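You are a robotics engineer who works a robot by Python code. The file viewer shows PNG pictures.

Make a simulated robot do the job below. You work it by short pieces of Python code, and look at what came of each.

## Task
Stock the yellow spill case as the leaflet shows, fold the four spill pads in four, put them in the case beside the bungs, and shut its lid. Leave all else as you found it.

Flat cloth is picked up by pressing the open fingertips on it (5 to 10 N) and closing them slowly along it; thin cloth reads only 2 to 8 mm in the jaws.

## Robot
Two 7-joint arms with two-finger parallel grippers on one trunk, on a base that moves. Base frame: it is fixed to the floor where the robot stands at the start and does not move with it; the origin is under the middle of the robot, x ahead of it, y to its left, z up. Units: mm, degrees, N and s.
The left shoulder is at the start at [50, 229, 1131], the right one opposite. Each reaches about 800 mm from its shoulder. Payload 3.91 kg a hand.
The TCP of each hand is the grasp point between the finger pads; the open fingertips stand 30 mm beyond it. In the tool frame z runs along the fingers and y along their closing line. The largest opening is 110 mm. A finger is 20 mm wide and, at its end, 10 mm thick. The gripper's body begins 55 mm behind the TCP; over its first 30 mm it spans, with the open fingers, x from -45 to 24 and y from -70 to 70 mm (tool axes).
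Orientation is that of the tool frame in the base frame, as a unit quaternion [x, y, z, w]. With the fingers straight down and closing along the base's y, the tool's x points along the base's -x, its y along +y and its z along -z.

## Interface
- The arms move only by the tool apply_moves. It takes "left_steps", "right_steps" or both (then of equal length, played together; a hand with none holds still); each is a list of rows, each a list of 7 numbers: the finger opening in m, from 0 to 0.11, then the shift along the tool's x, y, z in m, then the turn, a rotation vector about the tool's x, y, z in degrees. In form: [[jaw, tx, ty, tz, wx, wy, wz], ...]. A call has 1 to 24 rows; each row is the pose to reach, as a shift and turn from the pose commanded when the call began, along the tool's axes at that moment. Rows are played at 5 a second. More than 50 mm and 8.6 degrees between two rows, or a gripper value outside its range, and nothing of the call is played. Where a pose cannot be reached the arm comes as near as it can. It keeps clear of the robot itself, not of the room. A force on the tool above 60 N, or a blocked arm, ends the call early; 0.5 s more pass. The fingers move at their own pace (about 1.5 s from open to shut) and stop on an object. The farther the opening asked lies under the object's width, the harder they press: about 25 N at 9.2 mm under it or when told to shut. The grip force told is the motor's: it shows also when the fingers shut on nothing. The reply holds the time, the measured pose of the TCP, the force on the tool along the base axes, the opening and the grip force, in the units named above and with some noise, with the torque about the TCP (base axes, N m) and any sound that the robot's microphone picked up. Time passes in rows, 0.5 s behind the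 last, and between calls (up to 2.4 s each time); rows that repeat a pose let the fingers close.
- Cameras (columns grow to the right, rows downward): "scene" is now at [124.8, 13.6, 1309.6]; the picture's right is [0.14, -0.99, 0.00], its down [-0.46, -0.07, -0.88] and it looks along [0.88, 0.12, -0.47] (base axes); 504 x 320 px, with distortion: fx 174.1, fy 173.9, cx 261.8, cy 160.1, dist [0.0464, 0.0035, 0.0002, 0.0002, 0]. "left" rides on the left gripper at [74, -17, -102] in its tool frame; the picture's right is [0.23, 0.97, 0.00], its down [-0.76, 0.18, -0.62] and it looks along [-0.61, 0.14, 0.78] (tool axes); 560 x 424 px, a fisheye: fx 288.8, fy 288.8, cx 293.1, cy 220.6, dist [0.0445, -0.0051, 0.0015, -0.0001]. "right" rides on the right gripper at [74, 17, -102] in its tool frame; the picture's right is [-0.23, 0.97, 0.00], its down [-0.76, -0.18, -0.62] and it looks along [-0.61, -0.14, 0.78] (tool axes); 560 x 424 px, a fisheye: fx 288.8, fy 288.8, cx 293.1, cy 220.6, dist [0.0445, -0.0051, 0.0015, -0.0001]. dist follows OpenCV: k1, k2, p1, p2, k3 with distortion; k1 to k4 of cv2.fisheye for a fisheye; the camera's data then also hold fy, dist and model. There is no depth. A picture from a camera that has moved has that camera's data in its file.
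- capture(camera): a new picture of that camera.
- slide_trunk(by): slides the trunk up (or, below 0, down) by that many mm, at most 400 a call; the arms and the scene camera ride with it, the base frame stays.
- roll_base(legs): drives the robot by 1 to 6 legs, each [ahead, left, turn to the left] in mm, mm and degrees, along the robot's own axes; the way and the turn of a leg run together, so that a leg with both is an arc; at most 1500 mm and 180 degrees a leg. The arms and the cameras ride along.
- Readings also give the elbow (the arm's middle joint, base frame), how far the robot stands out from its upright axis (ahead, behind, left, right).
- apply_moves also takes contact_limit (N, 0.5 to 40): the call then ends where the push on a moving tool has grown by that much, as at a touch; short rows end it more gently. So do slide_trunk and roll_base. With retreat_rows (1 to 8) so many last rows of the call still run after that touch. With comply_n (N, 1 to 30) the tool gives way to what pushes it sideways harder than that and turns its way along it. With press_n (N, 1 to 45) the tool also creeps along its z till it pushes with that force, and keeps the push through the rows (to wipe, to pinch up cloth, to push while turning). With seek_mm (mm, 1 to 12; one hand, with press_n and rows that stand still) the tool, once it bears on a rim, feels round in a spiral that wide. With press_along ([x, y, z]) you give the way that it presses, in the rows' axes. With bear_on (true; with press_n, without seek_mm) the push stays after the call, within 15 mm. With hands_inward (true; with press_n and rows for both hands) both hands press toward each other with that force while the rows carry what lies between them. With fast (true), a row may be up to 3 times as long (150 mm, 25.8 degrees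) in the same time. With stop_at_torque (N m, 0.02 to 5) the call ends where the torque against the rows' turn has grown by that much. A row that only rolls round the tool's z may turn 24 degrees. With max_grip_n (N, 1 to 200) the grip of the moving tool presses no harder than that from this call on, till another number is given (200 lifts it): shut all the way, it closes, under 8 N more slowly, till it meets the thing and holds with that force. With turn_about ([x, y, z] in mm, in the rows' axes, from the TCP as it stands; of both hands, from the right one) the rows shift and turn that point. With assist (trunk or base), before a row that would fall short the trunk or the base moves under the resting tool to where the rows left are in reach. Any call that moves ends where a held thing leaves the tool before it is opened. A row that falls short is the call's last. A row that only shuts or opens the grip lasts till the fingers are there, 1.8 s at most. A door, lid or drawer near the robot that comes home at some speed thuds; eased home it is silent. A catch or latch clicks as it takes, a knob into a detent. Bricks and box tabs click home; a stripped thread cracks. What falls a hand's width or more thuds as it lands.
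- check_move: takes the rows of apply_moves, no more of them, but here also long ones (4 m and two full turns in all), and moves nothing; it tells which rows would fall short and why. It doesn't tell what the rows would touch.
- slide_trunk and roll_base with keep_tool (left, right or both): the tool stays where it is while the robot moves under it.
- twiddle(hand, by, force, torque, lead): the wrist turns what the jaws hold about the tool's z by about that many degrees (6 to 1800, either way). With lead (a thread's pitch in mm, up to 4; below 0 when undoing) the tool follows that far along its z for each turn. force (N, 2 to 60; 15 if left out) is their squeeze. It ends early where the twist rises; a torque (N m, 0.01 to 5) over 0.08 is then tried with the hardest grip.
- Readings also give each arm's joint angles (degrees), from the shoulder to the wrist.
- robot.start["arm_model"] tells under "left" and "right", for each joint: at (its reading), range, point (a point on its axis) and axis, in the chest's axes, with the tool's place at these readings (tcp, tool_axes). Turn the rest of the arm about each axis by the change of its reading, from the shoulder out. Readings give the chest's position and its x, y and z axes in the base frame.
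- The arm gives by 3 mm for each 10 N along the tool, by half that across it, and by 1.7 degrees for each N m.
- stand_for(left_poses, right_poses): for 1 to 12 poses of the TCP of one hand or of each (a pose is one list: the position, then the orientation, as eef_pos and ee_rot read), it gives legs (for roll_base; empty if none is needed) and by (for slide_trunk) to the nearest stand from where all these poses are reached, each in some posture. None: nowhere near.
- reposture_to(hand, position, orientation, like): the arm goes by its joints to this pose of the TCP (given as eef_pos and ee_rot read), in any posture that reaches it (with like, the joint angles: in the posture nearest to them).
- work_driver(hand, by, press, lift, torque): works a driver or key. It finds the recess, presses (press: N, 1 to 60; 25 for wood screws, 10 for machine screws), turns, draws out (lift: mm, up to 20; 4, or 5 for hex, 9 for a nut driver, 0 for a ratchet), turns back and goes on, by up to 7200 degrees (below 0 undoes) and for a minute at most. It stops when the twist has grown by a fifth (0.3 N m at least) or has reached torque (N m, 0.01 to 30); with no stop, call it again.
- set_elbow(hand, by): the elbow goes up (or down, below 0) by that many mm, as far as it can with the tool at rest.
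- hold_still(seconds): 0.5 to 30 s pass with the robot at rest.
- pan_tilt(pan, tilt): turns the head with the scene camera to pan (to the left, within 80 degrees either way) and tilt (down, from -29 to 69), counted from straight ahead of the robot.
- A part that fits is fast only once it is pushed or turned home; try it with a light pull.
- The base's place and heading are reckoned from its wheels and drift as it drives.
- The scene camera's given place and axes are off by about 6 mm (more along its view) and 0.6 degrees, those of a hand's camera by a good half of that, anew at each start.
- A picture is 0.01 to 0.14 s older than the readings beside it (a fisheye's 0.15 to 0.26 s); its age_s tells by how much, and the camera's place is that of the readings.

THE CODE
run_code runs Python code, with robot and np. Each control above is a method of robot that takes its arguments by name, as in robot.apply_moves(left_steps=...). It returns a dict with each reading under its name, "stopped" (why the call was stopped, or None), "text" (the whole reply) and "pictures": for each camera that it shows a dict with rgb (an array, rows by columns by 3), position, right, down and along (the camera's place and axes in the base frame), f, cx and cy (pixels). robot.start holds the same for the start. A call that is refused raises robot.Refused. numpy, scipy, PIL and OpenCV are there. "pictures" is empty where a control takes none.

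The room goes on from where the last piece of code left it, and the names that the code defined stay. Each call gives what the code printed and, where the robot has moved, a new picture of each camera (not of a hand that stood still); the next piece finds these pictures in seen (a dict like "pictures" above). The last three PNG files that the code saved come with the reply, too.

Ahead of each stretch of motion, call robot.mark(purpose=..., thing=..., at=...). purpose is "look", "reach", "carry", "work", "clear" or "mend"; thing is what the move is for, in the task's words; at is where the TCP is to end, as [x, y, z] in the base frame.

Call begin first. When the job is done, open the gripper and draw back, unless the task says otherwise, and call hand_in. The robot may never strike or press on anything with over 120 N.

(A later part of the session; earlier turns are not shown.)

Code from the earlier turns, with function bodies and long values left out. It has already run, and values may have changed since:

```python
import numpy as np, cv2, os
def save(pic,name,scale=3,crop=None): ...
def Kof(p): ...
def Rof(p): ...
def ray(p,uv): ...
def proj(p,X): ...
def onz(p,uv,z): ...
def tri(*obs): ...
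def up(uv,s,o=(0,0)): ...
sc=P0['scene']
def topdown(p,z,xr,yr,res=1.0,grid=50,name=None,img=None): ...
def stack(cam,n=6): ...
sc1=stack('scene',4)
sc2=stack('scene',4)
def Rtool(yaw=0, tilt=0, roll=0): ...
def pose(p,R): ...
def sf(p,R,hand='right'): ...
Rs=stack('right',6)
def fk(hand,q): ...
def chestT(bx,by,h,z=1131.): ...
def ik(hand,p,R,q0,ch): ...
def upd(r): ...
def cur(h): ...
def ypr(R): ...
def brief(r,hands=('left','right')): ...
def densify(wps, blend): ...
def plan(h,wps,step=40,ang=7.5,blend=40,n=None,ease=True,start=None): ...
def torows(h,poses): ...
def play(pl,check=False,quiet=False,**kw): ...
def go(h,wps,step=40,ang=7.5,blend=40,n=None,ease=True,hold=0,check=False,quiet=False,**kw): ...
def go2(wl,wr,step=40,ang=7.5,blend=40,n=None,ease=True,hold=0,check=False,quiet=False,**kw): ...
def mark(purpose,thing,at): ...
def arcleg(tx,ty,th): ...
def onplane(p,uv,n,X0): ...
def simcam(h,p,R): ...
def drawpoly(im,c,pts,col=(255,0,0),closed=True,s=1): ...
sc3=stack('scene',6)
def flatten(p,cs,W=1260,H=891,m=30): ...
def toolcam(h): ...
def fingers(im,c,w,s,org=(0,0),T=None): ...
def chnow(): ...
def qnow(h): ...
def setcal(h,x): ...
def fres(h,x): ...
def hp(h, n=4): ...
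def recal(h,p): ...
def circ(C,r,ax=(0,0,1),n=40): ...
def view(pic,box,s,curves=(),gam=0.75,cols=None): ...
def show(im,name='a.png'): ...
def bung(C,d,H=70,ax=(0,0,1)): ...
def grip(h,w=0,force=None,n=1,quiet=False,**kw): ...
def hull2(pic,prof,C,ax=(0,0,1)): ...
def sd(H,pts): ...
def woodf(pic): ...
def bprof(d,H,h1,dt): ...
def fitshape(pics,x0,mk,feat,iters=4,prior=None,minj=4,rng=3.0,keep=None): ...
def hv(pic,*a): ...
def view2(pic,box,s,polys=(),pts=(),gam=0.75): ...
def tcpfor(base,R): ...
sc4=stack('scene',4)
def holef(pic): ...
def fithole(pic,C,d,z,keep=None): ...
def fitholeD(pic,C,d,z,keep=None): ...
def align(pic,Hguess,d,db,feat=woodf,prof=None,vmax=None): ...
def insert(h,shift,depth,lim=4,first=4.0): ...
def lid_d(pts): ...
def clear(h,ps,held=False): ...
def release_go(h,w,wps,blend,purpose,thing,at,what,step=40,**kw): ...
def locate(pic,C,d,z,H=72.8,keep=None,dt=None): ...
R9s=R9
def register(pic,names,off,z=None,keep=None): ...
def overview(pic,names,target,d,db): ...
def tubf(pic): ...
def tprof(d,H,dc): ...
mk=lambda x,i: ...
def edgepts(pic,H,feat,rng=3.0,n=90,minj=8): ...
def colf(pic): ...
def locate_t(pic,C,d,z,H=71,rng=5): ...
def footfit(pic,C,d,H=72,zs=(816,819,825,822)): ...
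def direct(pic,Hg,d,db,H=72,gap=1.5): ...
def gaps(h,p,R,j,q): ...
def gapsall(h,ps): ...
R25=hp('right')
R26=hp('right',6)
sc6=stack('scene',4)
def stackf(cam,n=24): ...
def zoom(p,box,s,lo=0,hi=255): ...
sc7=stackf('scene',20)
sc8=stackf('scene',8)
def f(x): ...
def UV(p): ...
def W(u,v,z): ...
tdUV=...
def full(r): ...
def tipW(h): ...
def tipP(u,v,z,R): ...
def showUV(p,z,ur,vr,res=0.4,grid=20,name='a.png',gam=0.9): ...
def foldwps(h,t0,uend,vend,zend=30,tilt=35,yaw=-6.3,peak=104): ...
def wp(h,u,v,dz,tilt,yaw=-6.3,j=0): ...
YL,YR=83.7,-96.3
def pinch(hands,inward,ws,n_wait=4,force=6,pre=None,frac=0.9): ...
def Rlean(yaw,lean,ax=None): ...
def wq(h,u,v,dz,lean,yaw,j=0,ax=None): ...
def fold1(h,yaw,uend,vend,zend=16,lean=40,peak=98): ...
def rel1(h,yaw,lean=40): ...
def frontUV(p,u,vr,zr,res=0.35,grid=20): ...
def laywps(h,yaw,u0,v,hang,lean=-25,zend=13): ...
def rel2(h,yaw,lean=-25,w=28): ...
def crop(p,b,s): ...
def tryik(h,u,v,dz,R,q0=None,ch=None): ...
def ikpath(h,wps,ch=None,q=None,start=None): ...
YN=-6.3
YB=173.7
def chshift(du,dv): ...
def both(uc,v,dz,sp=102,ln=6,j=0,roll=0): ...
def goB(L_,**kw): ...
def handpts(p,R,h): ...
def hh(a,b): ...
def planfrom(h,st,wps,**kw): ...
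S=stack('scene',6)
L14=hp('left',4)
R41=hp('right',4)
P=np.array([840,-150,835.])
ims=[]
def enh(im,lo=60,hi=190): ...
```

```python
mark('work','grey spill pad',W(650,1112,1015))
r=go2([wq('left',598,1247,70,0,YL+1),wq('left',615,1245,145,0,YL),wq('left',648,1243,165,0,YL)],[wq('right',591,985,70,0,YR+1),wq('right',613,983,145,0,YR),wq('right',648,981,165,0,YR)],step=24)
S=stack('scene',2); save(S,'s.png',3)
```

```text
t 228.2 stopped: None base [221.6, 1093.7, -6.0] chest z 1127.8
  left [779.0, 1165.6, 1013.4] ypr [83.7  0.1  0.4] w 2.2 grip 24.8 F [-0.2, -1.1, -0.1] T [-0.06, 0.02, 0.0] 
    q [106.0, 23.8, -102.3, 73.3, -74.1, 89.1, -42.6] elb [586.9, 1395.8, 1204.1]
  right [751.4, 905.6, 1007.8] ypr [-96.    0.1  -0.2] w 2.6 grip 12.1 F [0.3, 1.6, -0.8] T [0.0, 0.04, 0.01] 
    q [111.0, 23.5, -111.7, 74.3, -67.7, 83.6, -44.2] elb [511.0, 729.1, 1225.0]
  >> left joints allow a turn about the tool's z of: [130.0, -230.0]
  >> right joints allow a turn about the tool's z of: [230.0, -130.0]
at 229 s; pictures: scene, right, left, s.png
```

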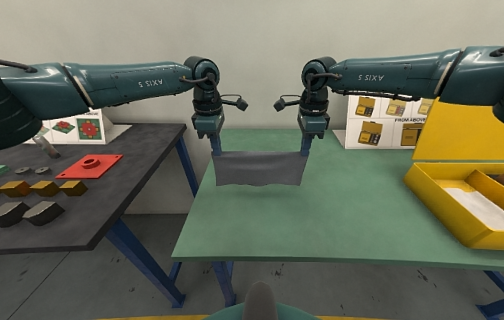

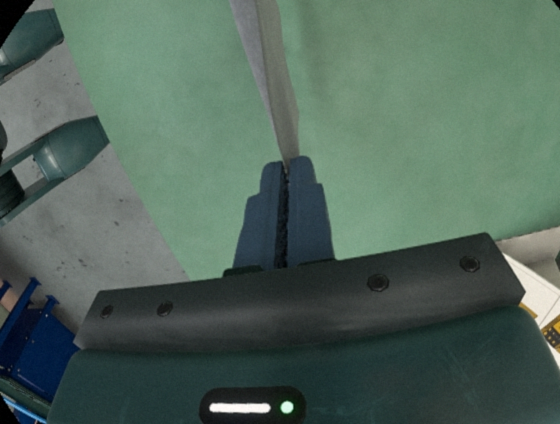

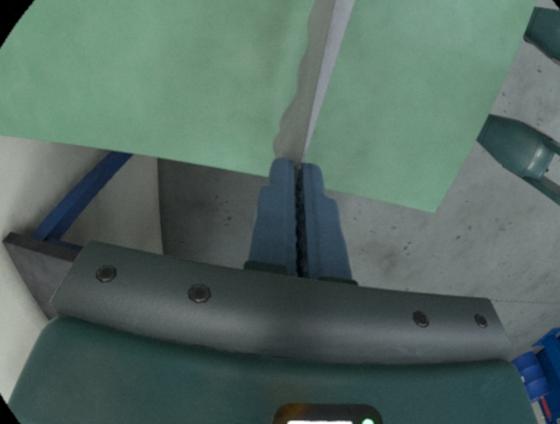

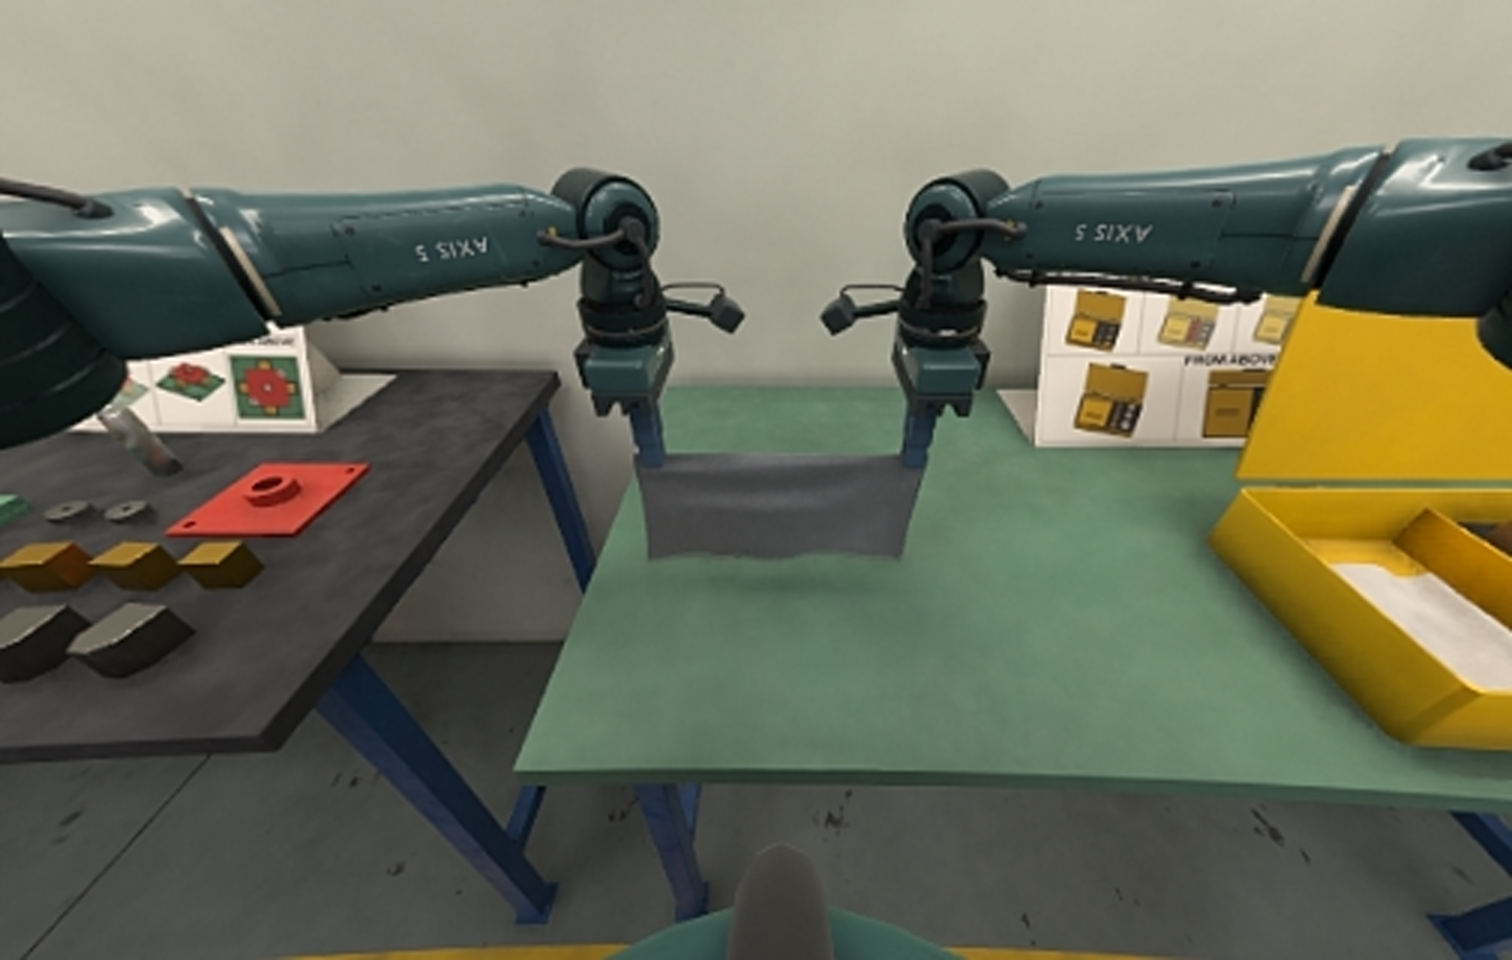

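```python
def lay_toward(h,yaw,u0,v,hang,lean=25,zend=12):
    return [wq(h,u0-2,v,hang+8,0,yaw),wq(h,u0-32,v,hang-16,lean*0.2,yaw),wq(h,u0-hang-2,v,zend,lean,yaw)]
def rel_toward(h,yaw,u,v,dz,lean=25,w=28):
    return [wq(h,u-2,v,dz+3,lean,yaw,16),wq(h,u-6,v,dz+8,lean,yaw,w),wq(h,u-14,v,dz+22,lean*0.85,yaw,w+2),wq(h,u-18,v,dz+42,lean*0.6,yaw,w+4)]
mark('work','grey spill pad',W(505,1112,860))
r=go2(lay_toward('left',YL,648,1242,135),lay_toward('right',YR,648,982,135),step=18,blend=15,quiet=True); print(r['stopped'],tipW('left'),tipW('right'))
def to_nearfar(u,vl,vr,dz,uc,vc,hz=30):
    a=rel_toward('left',YL,u,vl,dz); b=rel_toward('right',YR,u,vr,dz)
    wl=[wq('left',u+40,vl+4,75,6,YL+25,38),wq('left',uc+62,vc+85,70,-4,YB-15,42),wq('left',uc+55,vc+20,50,-6,YB,42),wq('left',uc+52,vc-1,hz,-6,YB,42)]
    wr=[wq('right',u-15,vr+10,70,10,YR+30,38),wq('right',uc-60,vc-75,65,7,YN-15,42),wq('right',uc-55,vc-18,48,6,YN,42),wq('right',uc-52,vc+1,hz,6,YN,42)]
    n=16
    a+=planfrom('left',a[-1],wl,step=40,ang=8,blend=30,n=n); b+=planfrom('right',b[-1],wr,step=40,ang=8,blend=30,n=n)
    return a,b
a,b=to_nearfar(511,1242,982,12,572,1112)
g=hh(a,b); print(g); r=play({'left':a,'right':b},check=True)
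```

```text
None [ 511.5 1242.1  833. ] [510.8 982.2 829.6]
[64, 64, 64, 64, 62, 63, 85, 105, 104, 109, 110, 101, 101, 97, 85, 67, 28, 37, 35, 32]
20 rows; every row is in reach
at 232 s; pictures: scene, right, left
```

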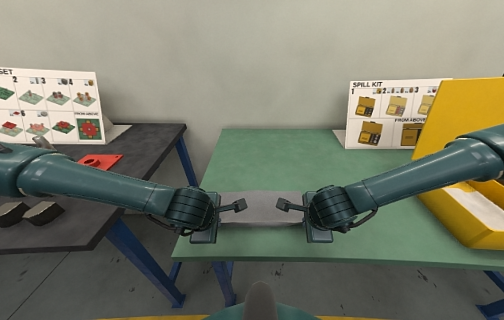

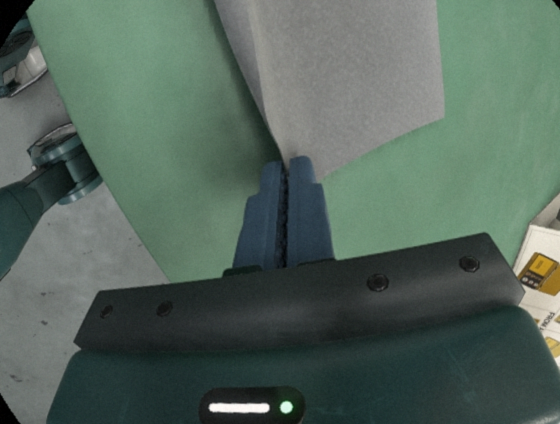

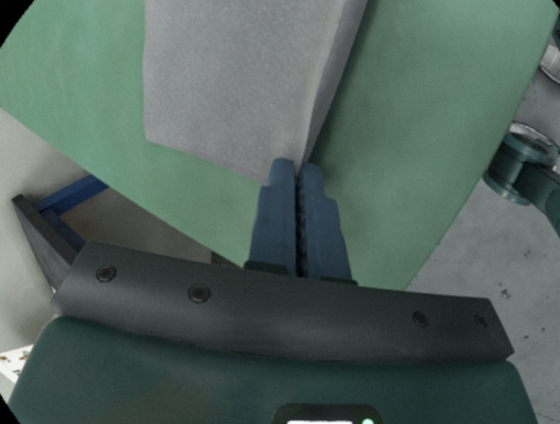

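```python
mark('reach','grey spill pad',W(572,1112,878))
r=play({'left':a,'right':b})
print(tipW('left'),tipW('right'))
L15=hp('left',3); R42=hp('right',3); S=stack('scene',3)
show(np.vstack([enh(tdUV(p,820,(470,670),(940,1290),0.4,20,1.0),40,200) for p in (L15,R42)]),'a.png')
```

```text
t 236.5 stopped: None base [221.7, 1093.7, -6.0] chest z 1126.8
  left [742.7, 1036.7, 881.4] ypr [173.7   6.2  -0. ] w 42.0 grip 0.0 F [-0.3, 0.2, 0.0] T [-0.02, -0.04, 0.01] 
    q [93.2, 2.4, -108.3, 59.4, -72.5, 79.8, 53.6] elb [604.0, 1280.0, 1138.1]
  right [634.6, 1050.6, 875.8] ypr [-6.4  6.  -0.2] w 40.9 grip 0.0 F [-0.3, 0.1, -0.4] T [-0.02, -0.02, 0.02] 
    q [104.0, 10.9, -116.8, 101.4, -86.8, 64.1, -91.7] elb [543.0, 791.0, 1192.0]
  >> left joints allow a turn about the tool's z of: [220.0, -120.0]
  >> right joints allow a turn about the tool's z of: [280.0, -80.0]
[ 623.2 1110.9  851.6] [ 520.6 1112.9  846. ]
at 237 s; pictures: scene, right, left, a.png
```

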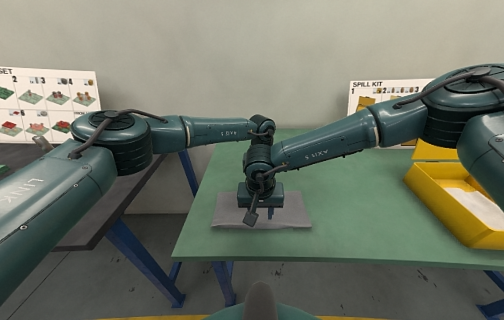

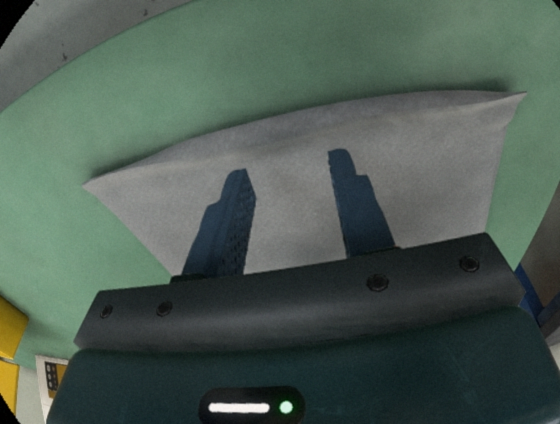

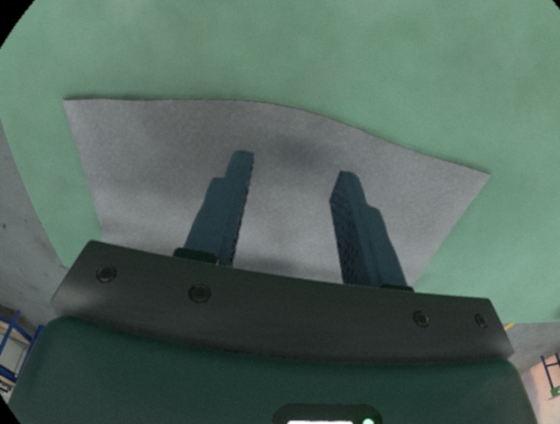

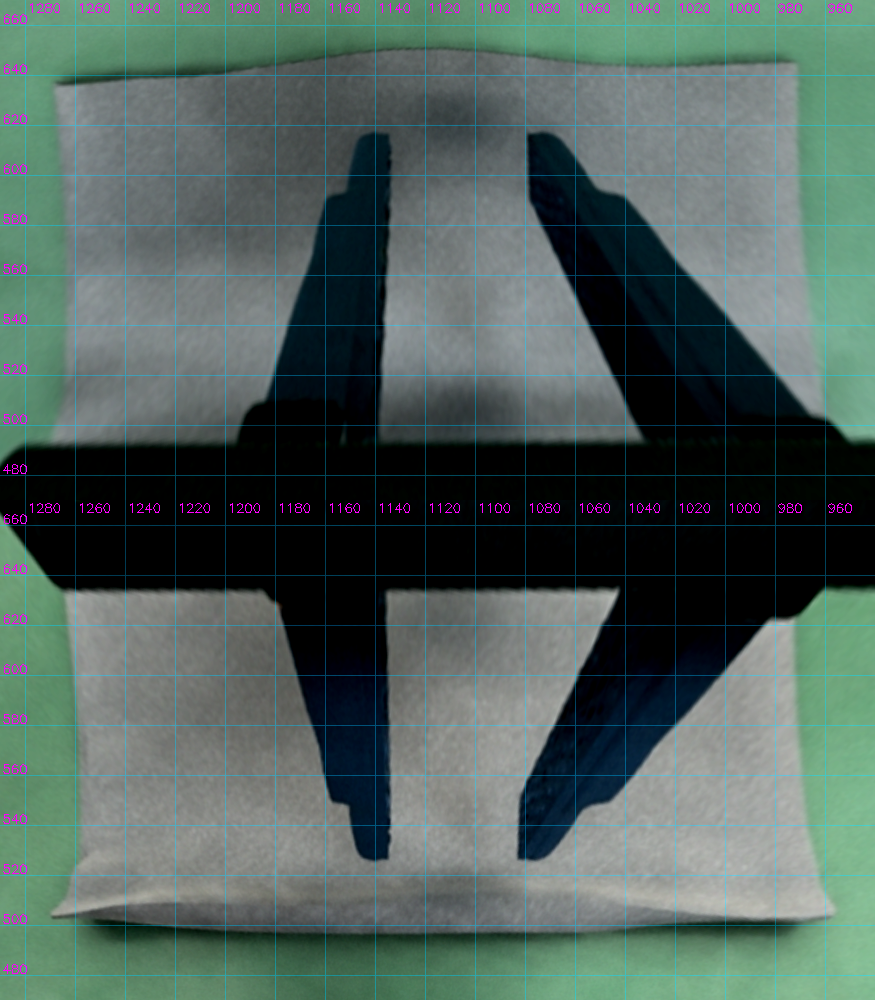

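```python
r=go2([wq('left',621,1117,6,-6,YB+1.5,42)],[wq('right',519,1112,6,6,YN+1.5,42)],n=2,quiet=True)
mark('work','grey spill pad',W(570,1114,848))
r=pinch(['left','right'],{'left':[0,0,0],'right':[0,0,0]},[38,34,30,26,22,18,14,11,8,0,0],n_wait=3,force=7)
print(tipW('left'),tipW('right'))
```

```text
t 242.7 stopped: None base [221.7, 1093.7, -6.0] chest z 1126.9
  left [740.6, 1042.6, 852.6] ypr [175.    5.6   0. ] w 3.1 grip 16.7 F [-0.1, -0.1, 6.8] T [-0.04, 0.04, -0.01] 
    q [90.7, 3.3, -109.8, 60.6, -74.5, 76.5, 55.2] elb [604.9, 1285.0, 1123.8]
  right [633.3, 1049.5, 849.0] ypr [-4.8  6.3  0. ] w 2.2 grip 25.4 F [0.9, -1.2, 7.7] T [-0.08, -0.01, 0.02] 
    q [100.9, 10.5, -118.6, 100.6, -90.4, 61.7, -92.1] elb [547.1, 793.0, 1175.8]
  >> left joints allow a turn about the tool's z of: [220.0, -120.0]
  >> right joints allow a turn about the tool's z of: [260.0, -80.0]
[ 620.7 1116.4  822.7] [ 519.5 1111.9  819.2]
at 243 s; pictures: scene, right, left
```

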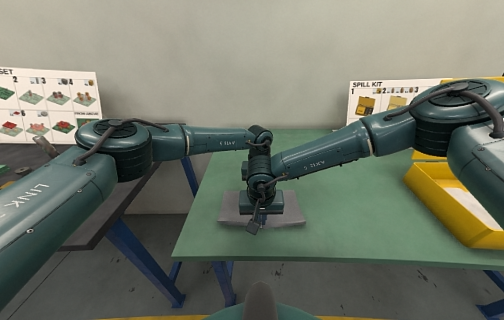

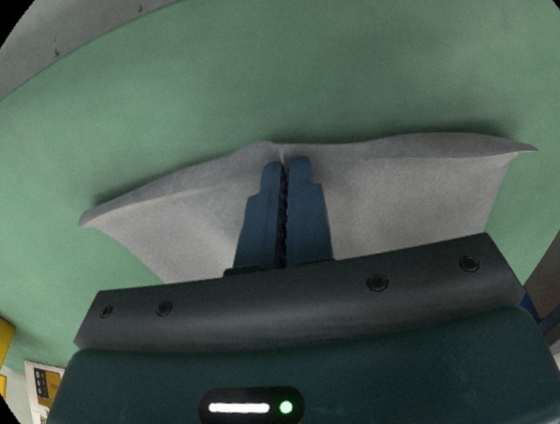

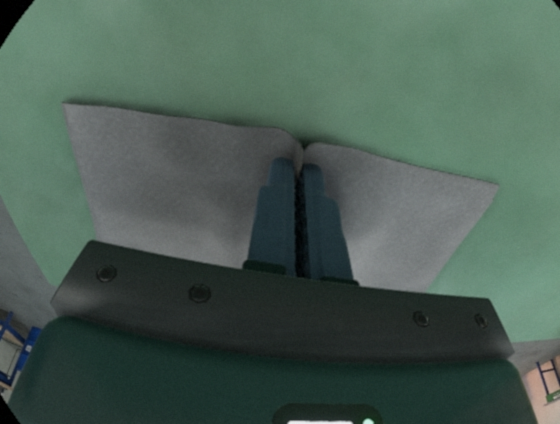

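```python
mark('work','grey spill pad',W(560,1140,1090))
r=goB([both(570,1115,60),both(569,1116,150),both(560,1140,243)],step=23)
S=stack('scene',2); save(S,'s.png',3,crop=(130,60,400,260))
```

```text
t 245.5 stopped: None base [221.7, 1093.7, -6.0] chest z 1126.8
  left [734.4, 1066.3, 1090.9] ypr [174.    6.3  -0.2] w 3.1 grip 17.4 F [-1.2, 0.4, -0.5] T [-0.03, -0.02, -0.01] 
    q [112.0, 7.4, -98.3, 60.7, -63.4, 100.0, 53.6] elb [584.9, 1309.0, 1239.9]
  right [627.8, 1080.2, 1086.6] ypr [-6.3  5.5  0.1] w 2.2 grip 25.0 F [0.9, 0.1, -0.7] T [-0.03, 0.01, 0.02] 
    q [121.5, 10.4, -98.8, 93.4, -64.6, 85.1, -99.9] elb [508.0, 799.1, 1285.9]
  >> left joints allow a turn about the tool's z of: [230.0, -140.0]
  >> right joints allow a turn about the tool's z of: [280.0, -70.0]
at 246 s; pictures: scene, right, left, s.png
```

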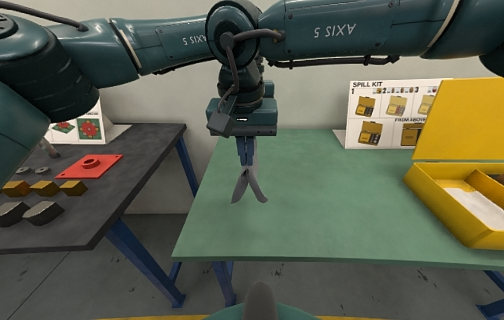

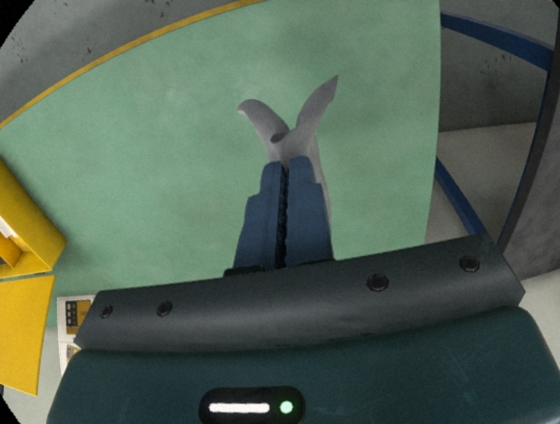

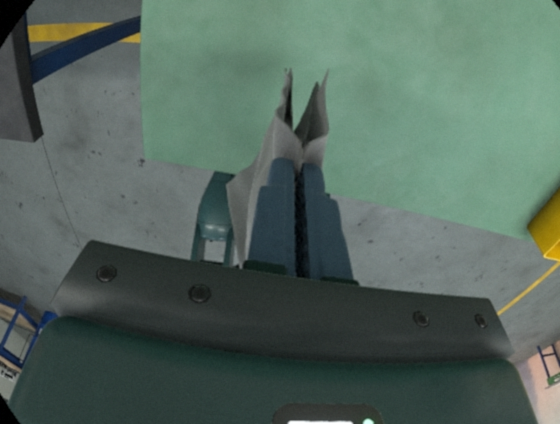

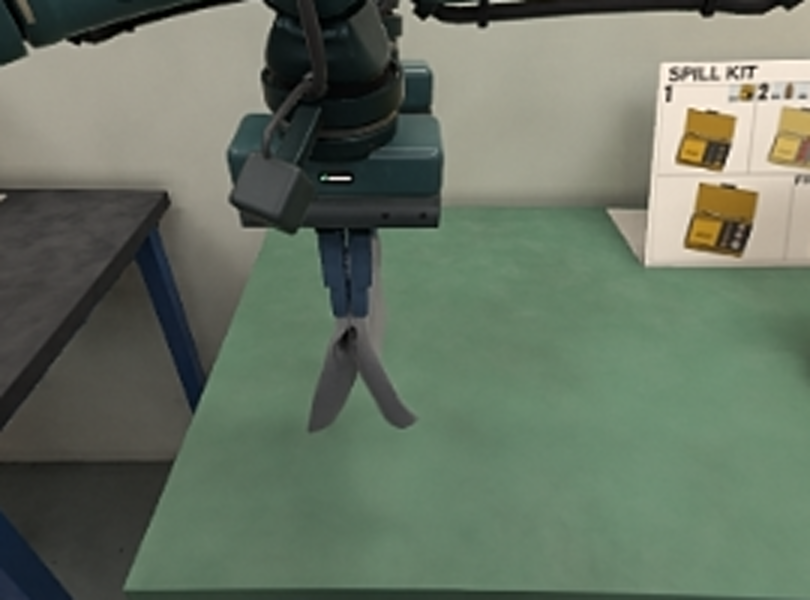

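```python
mark('carry','grey spill pad',W(557,545,1030))
r=goB([both(557,1146,182)],step=25,quiet=True)
t=W(103,516,0)
r=upd(robot.roll_base(legs=[arcleg(t[0],t[1],-6.0)])); brief(r,('left','right'))
print(tipW('left'),tipW('right'))
S=stack('scene',3); L16=hp('left',2); R43=hp('right',2)
save(S,'s.png',4,crop=(170,90,420,260))
show(np.hstack([tdUV(p,903,(440,740),(340,620),0.5,20,0.9) for p in (L16,R43,S)]),'a.png')
```

```text
t 252.9 stopped: None base [159.0, 490.2, -5.9] chest z 1127.2
  left [667.7, 463.5, 1033.3] ypr [173.4   5.8   0.2] w 3.1 grip 16.9 F [-1.2, 0.5, -0.4] T [-0.02, 0.04, 0.0] 
    q [107.4, 10.8, -100.3, 68.6, -66.6, 93.1, 56.0] elb [530.0, 718.9, 1215.9]
  right [560.6, 477.9, 1028.5] ypr [-6.3  6.1  0.2] w 2.2 grip 24.7 F [1.2, -0.1, -0.5] T [-0.02, -0.01, 0.02] 
    q [116.9, 9.6, -102.4, 98.2, -70.6, 78.9, -95.2] elb [456.9, 195.1, 1263.0]
[ 610.7  532.8 1003.5] [508.9 535.8 998.7]
at 253 s; pictures: scene, right, left, s.png, a.png
```

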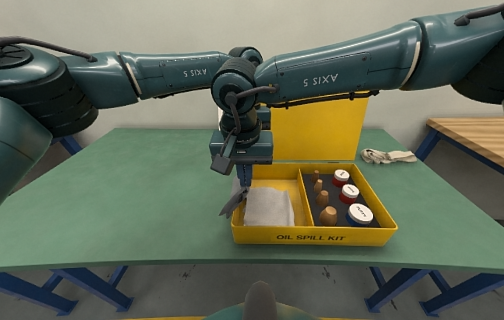

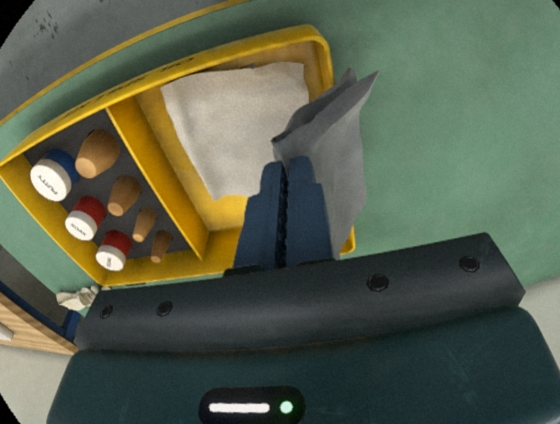

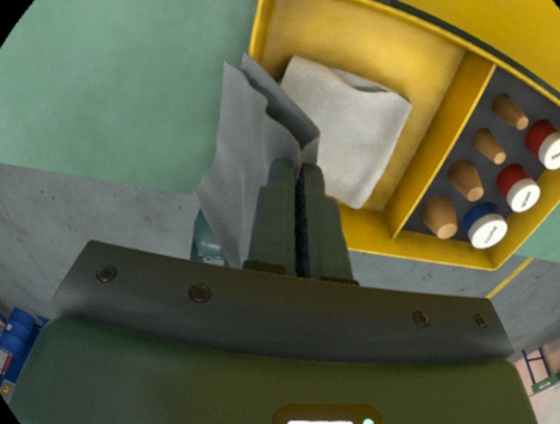

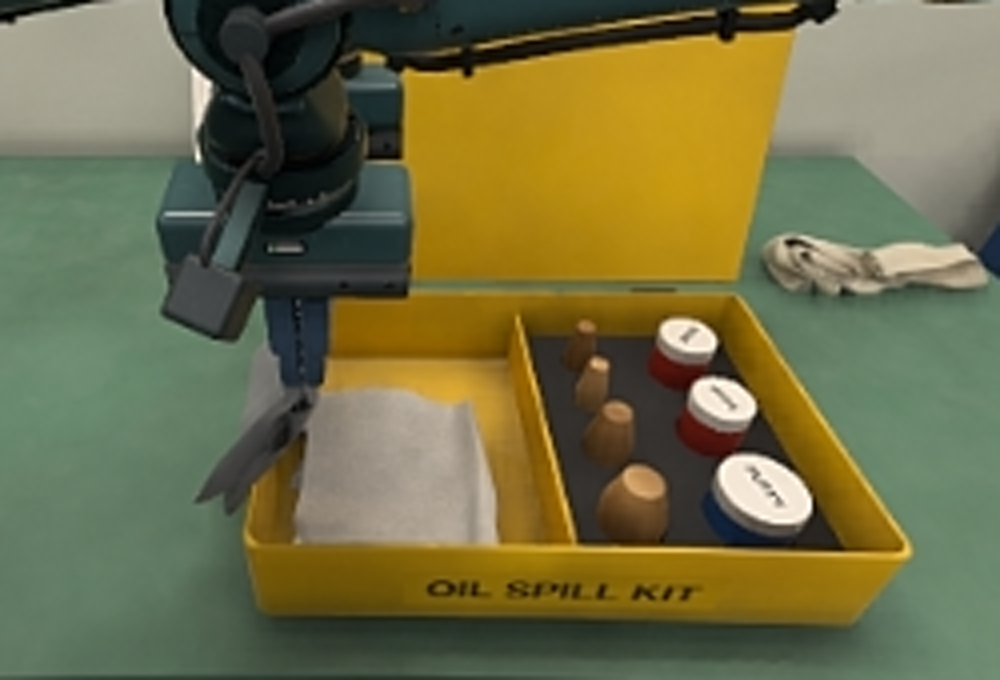

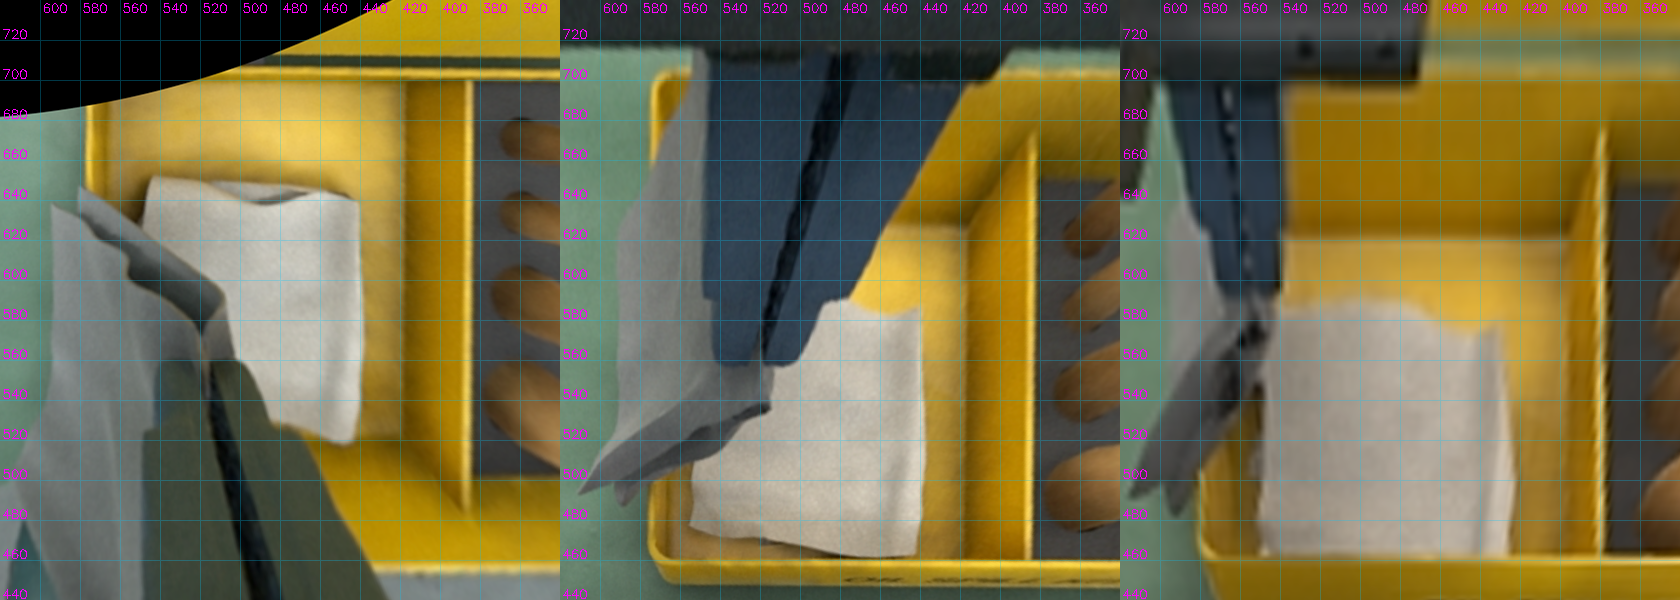

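```python
mark('carry','grey spill pad',W(554,418,877))
Lw=[both(556,505,150),both(555,468,105,roll=2),both(554,442,62,roll=4),both(553,419,27,roll=6)]
a=plan('left',[x[0] for x in Lw],16,7.5,15); n=len(a); b=plan('right',[x[1] for x in Lw],16,7.5,15,n=n)
gapsall('left',a)
r=play({'left':a,'right':b})
print(tipW('left'),tipW('right'))
L17=hp('left',2); save(L17,'l.png',2); save(stack('scene',2),'s.png',4,crop=(170,90,420,260))
```

```text
min body/cam/arm gap [86. 21. 82.] ik 0.0 q7 56.0 59.0
t 256.4 stopped: None base [158.9, 490.4, -5.9] chest z 1126.3
  left [647.6, 346.8, 878.8] ypr [174.4   6.   -5.7] w 3.1 grip 16.4 F [-0.4, 0.3, -0.3] T [-0.01, -0.02, 0.0] 
    q [90.7, -15.8, -108.3, 42.6, -73.8, 86.2, 56.6] elb [514.1, 578.9, 1124.1]
  right [540.9, 361.8, 874.2] ypr [-6.8  5.9  5.8] w 2.2 grip 25.2 F [0.2, 0.4, -0.4] T [-0.05, 0.02, 0.02] 
    q [104.2, 31.3, -118.6, 117.2, -94.3, 59.5, -94.3] elb [436.1, 83.0, 1184.1]
  >> left joints allow a turn about the tool's z of: [230.0, -120.0]
  >> right joints allow a turn about the tool's z of: [270.0, -70.0]
[603.2 417.6 849.1] [501.7 421.1 844.5]
at 256 s; pictures: scene, right, left, l.png, s.png
```

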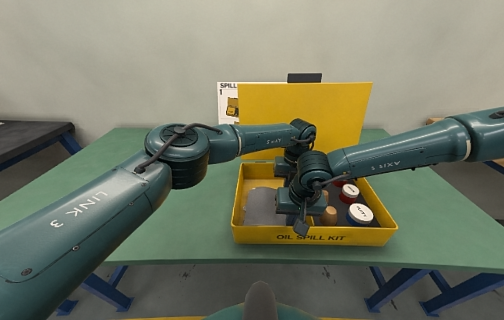

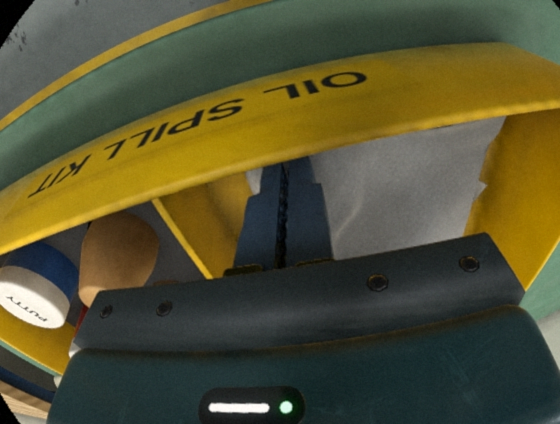

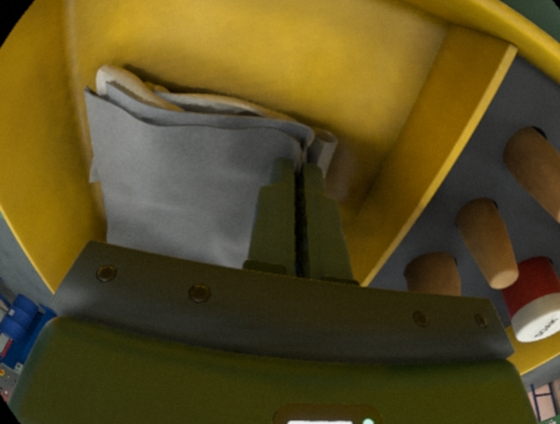

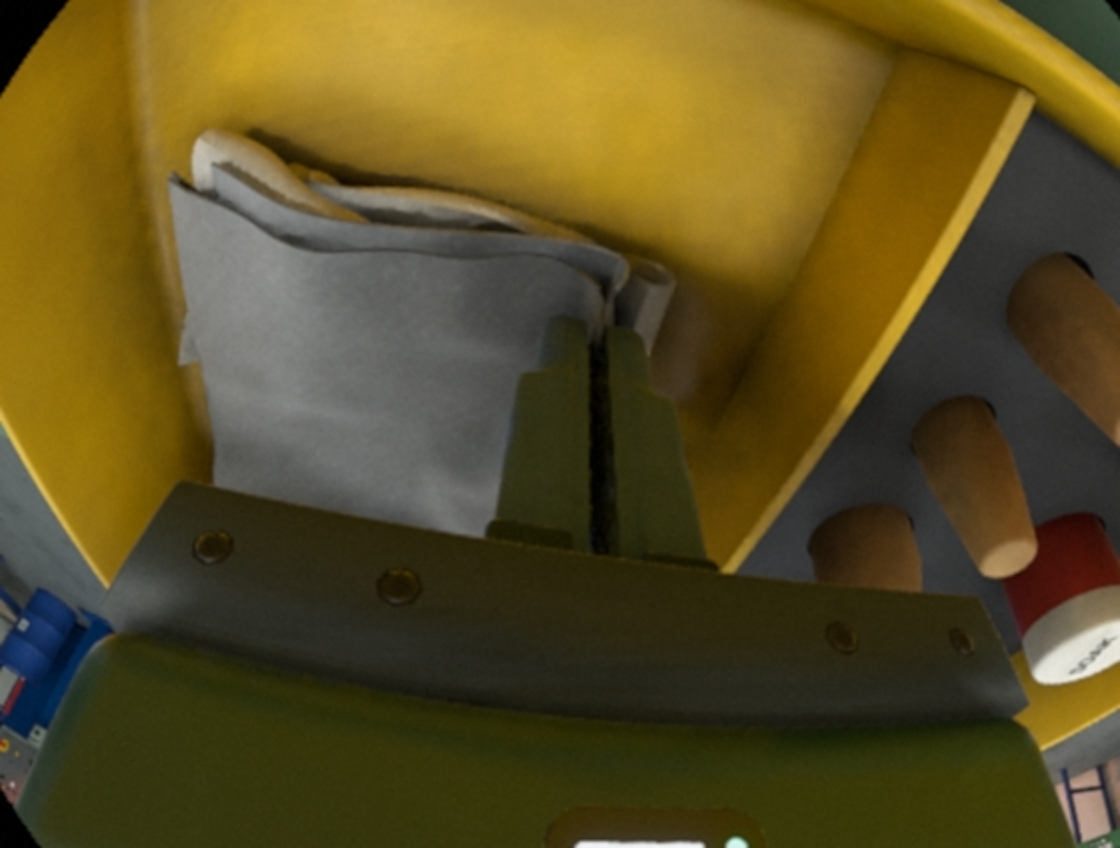

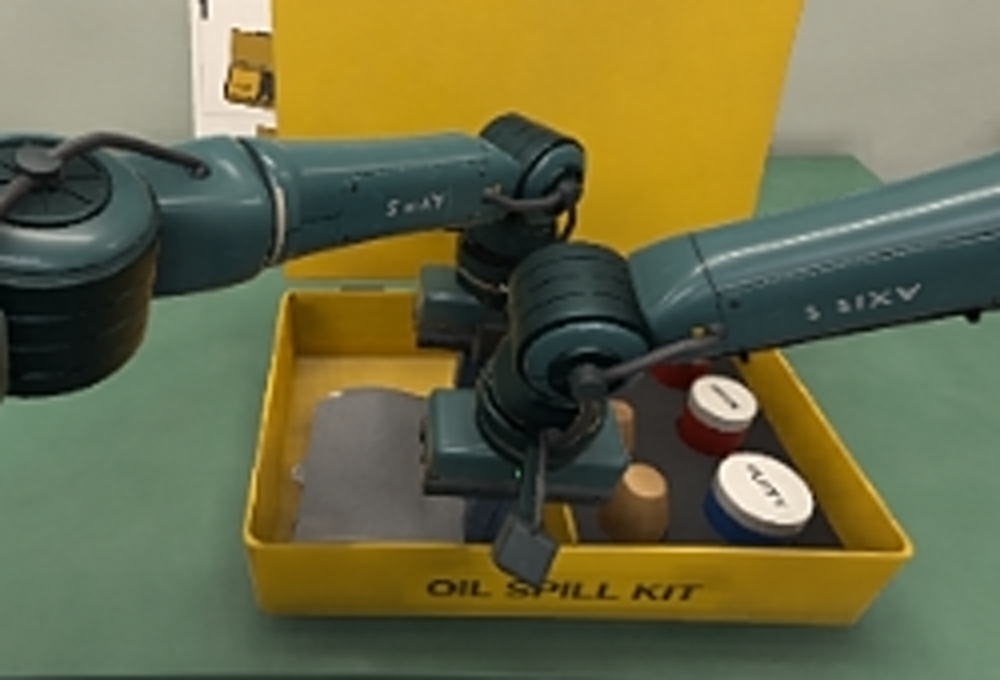

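```python
show(zoom(sc8,(280,110,504,250),7),'a.png')
show(np.hstack([zoom(sc7,(195,70,285,130),9),zoom(sc2,(125,25,235,85),9)]),'b.png')
```

```text
at 256 s; pictures: a.png, b.png
```

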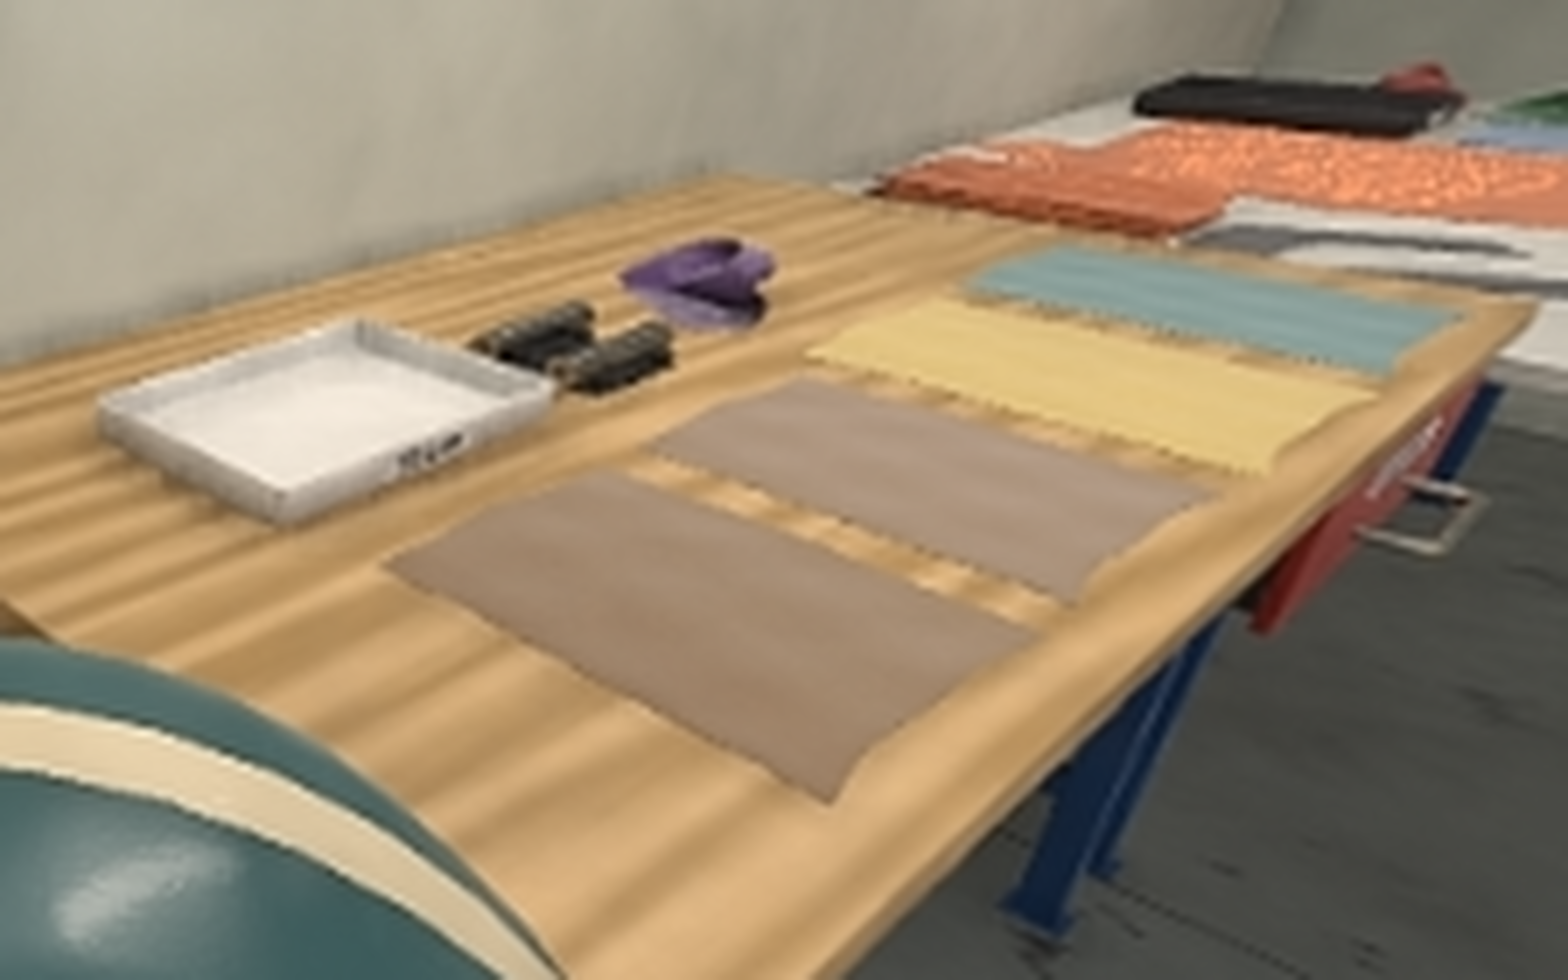

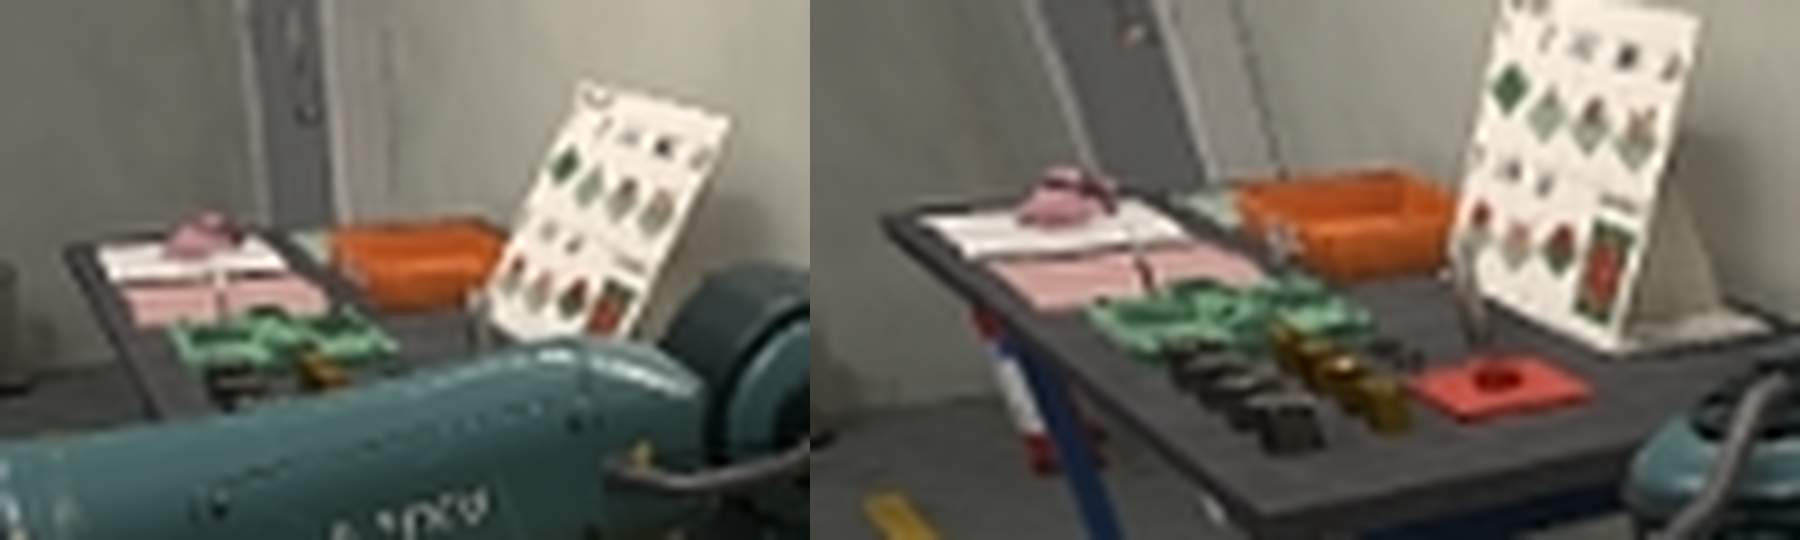

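```python
mark('clear','grey spill pad',W(540,500,1020))
rel=[both(553,418,30,j=16,roll=6),both(553,416,34,j=26,roll=6),both(553,414,41,j=27,roll=6),both(553,414,53,j=28,roll=5),both(553,417,73,j=30,roll=3)]
a=[x[0] for x in rel]; b=[x[1] for x in rel]
wl=[wq('left',610,432,125,-6,YB,34),wq('left',612,525,155,-6,YB,40),wq('left',585,620,170,-1,135,42),wq('left',540,690,170,0,YL,42)]
wr=[wq('right',497,416,120,6,YN,34),wq('right',494,380,160,6,YN,42),wq('right',520,300,175,6,YN,50)]
n=18
a+=planfrom('left',a[-1],wl,step=40,ang=8,blend=40,n=n); bb=planfrom('right',b[-1],wr,step=40,ang=8,blend=40,n=14); b+=bb+[bb[-1]]*4
g=hh(a,b); print(g); gapsall('left',a); gapsall('right',b)
if min(g)>=22:
    r=play({'left':a,'right':b})
    S=stack('scene',4); save(S,'s.png',3)
```

```text
[30, 30, 30, 30, 30, 37, 41, 44, 46, 40, 50, 76, 102, 123, 148, 173, 199, 206, 210, 212, 218, 226, 230]
min body/cam/arm gap [86. 22. 83.] ik 0.0 q7 -29.0 57.0
min body/cam/arm gap [184. 274. 210.] ik 0.0 q7 -117.0 -94.0
t 261.4 stopped: None base [158.9, 490.4, -5.9] chest z 1126.5
  left [611.7, 627.1, 1023.6] ypr [83.7  0.3 -0.2] w 41.4 grip 0.1 F [-0.2, -0.1, -0.2] T [0.02, -0.01, 0.0] 
    q [106.2, 45.4, -94.3, 106.4, -77.3, 93.8, -29.4] elb [476.0, 893.9, 1190.0]
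  right [545.3, 241.4, 1020.8] ypr [-6.6  6.1  0.5] w 48.4 grip 0.0 F [0.2, 0.4, -0.5] T [-0.06, 0.04, 0.01] 
    q [122.8, 51.5, -112.7, 117.5, -75.9, 81.1, -117.7] elb [337.9, 8.0, 1232.1]
  >> left joints allow a turn about the tool's z of: [140.0, -220.0]
  >> right joints allow a turn about the tool's z of: [300.0, -50.0]
at 261 s; pictures: scene, right, left, s.png
```

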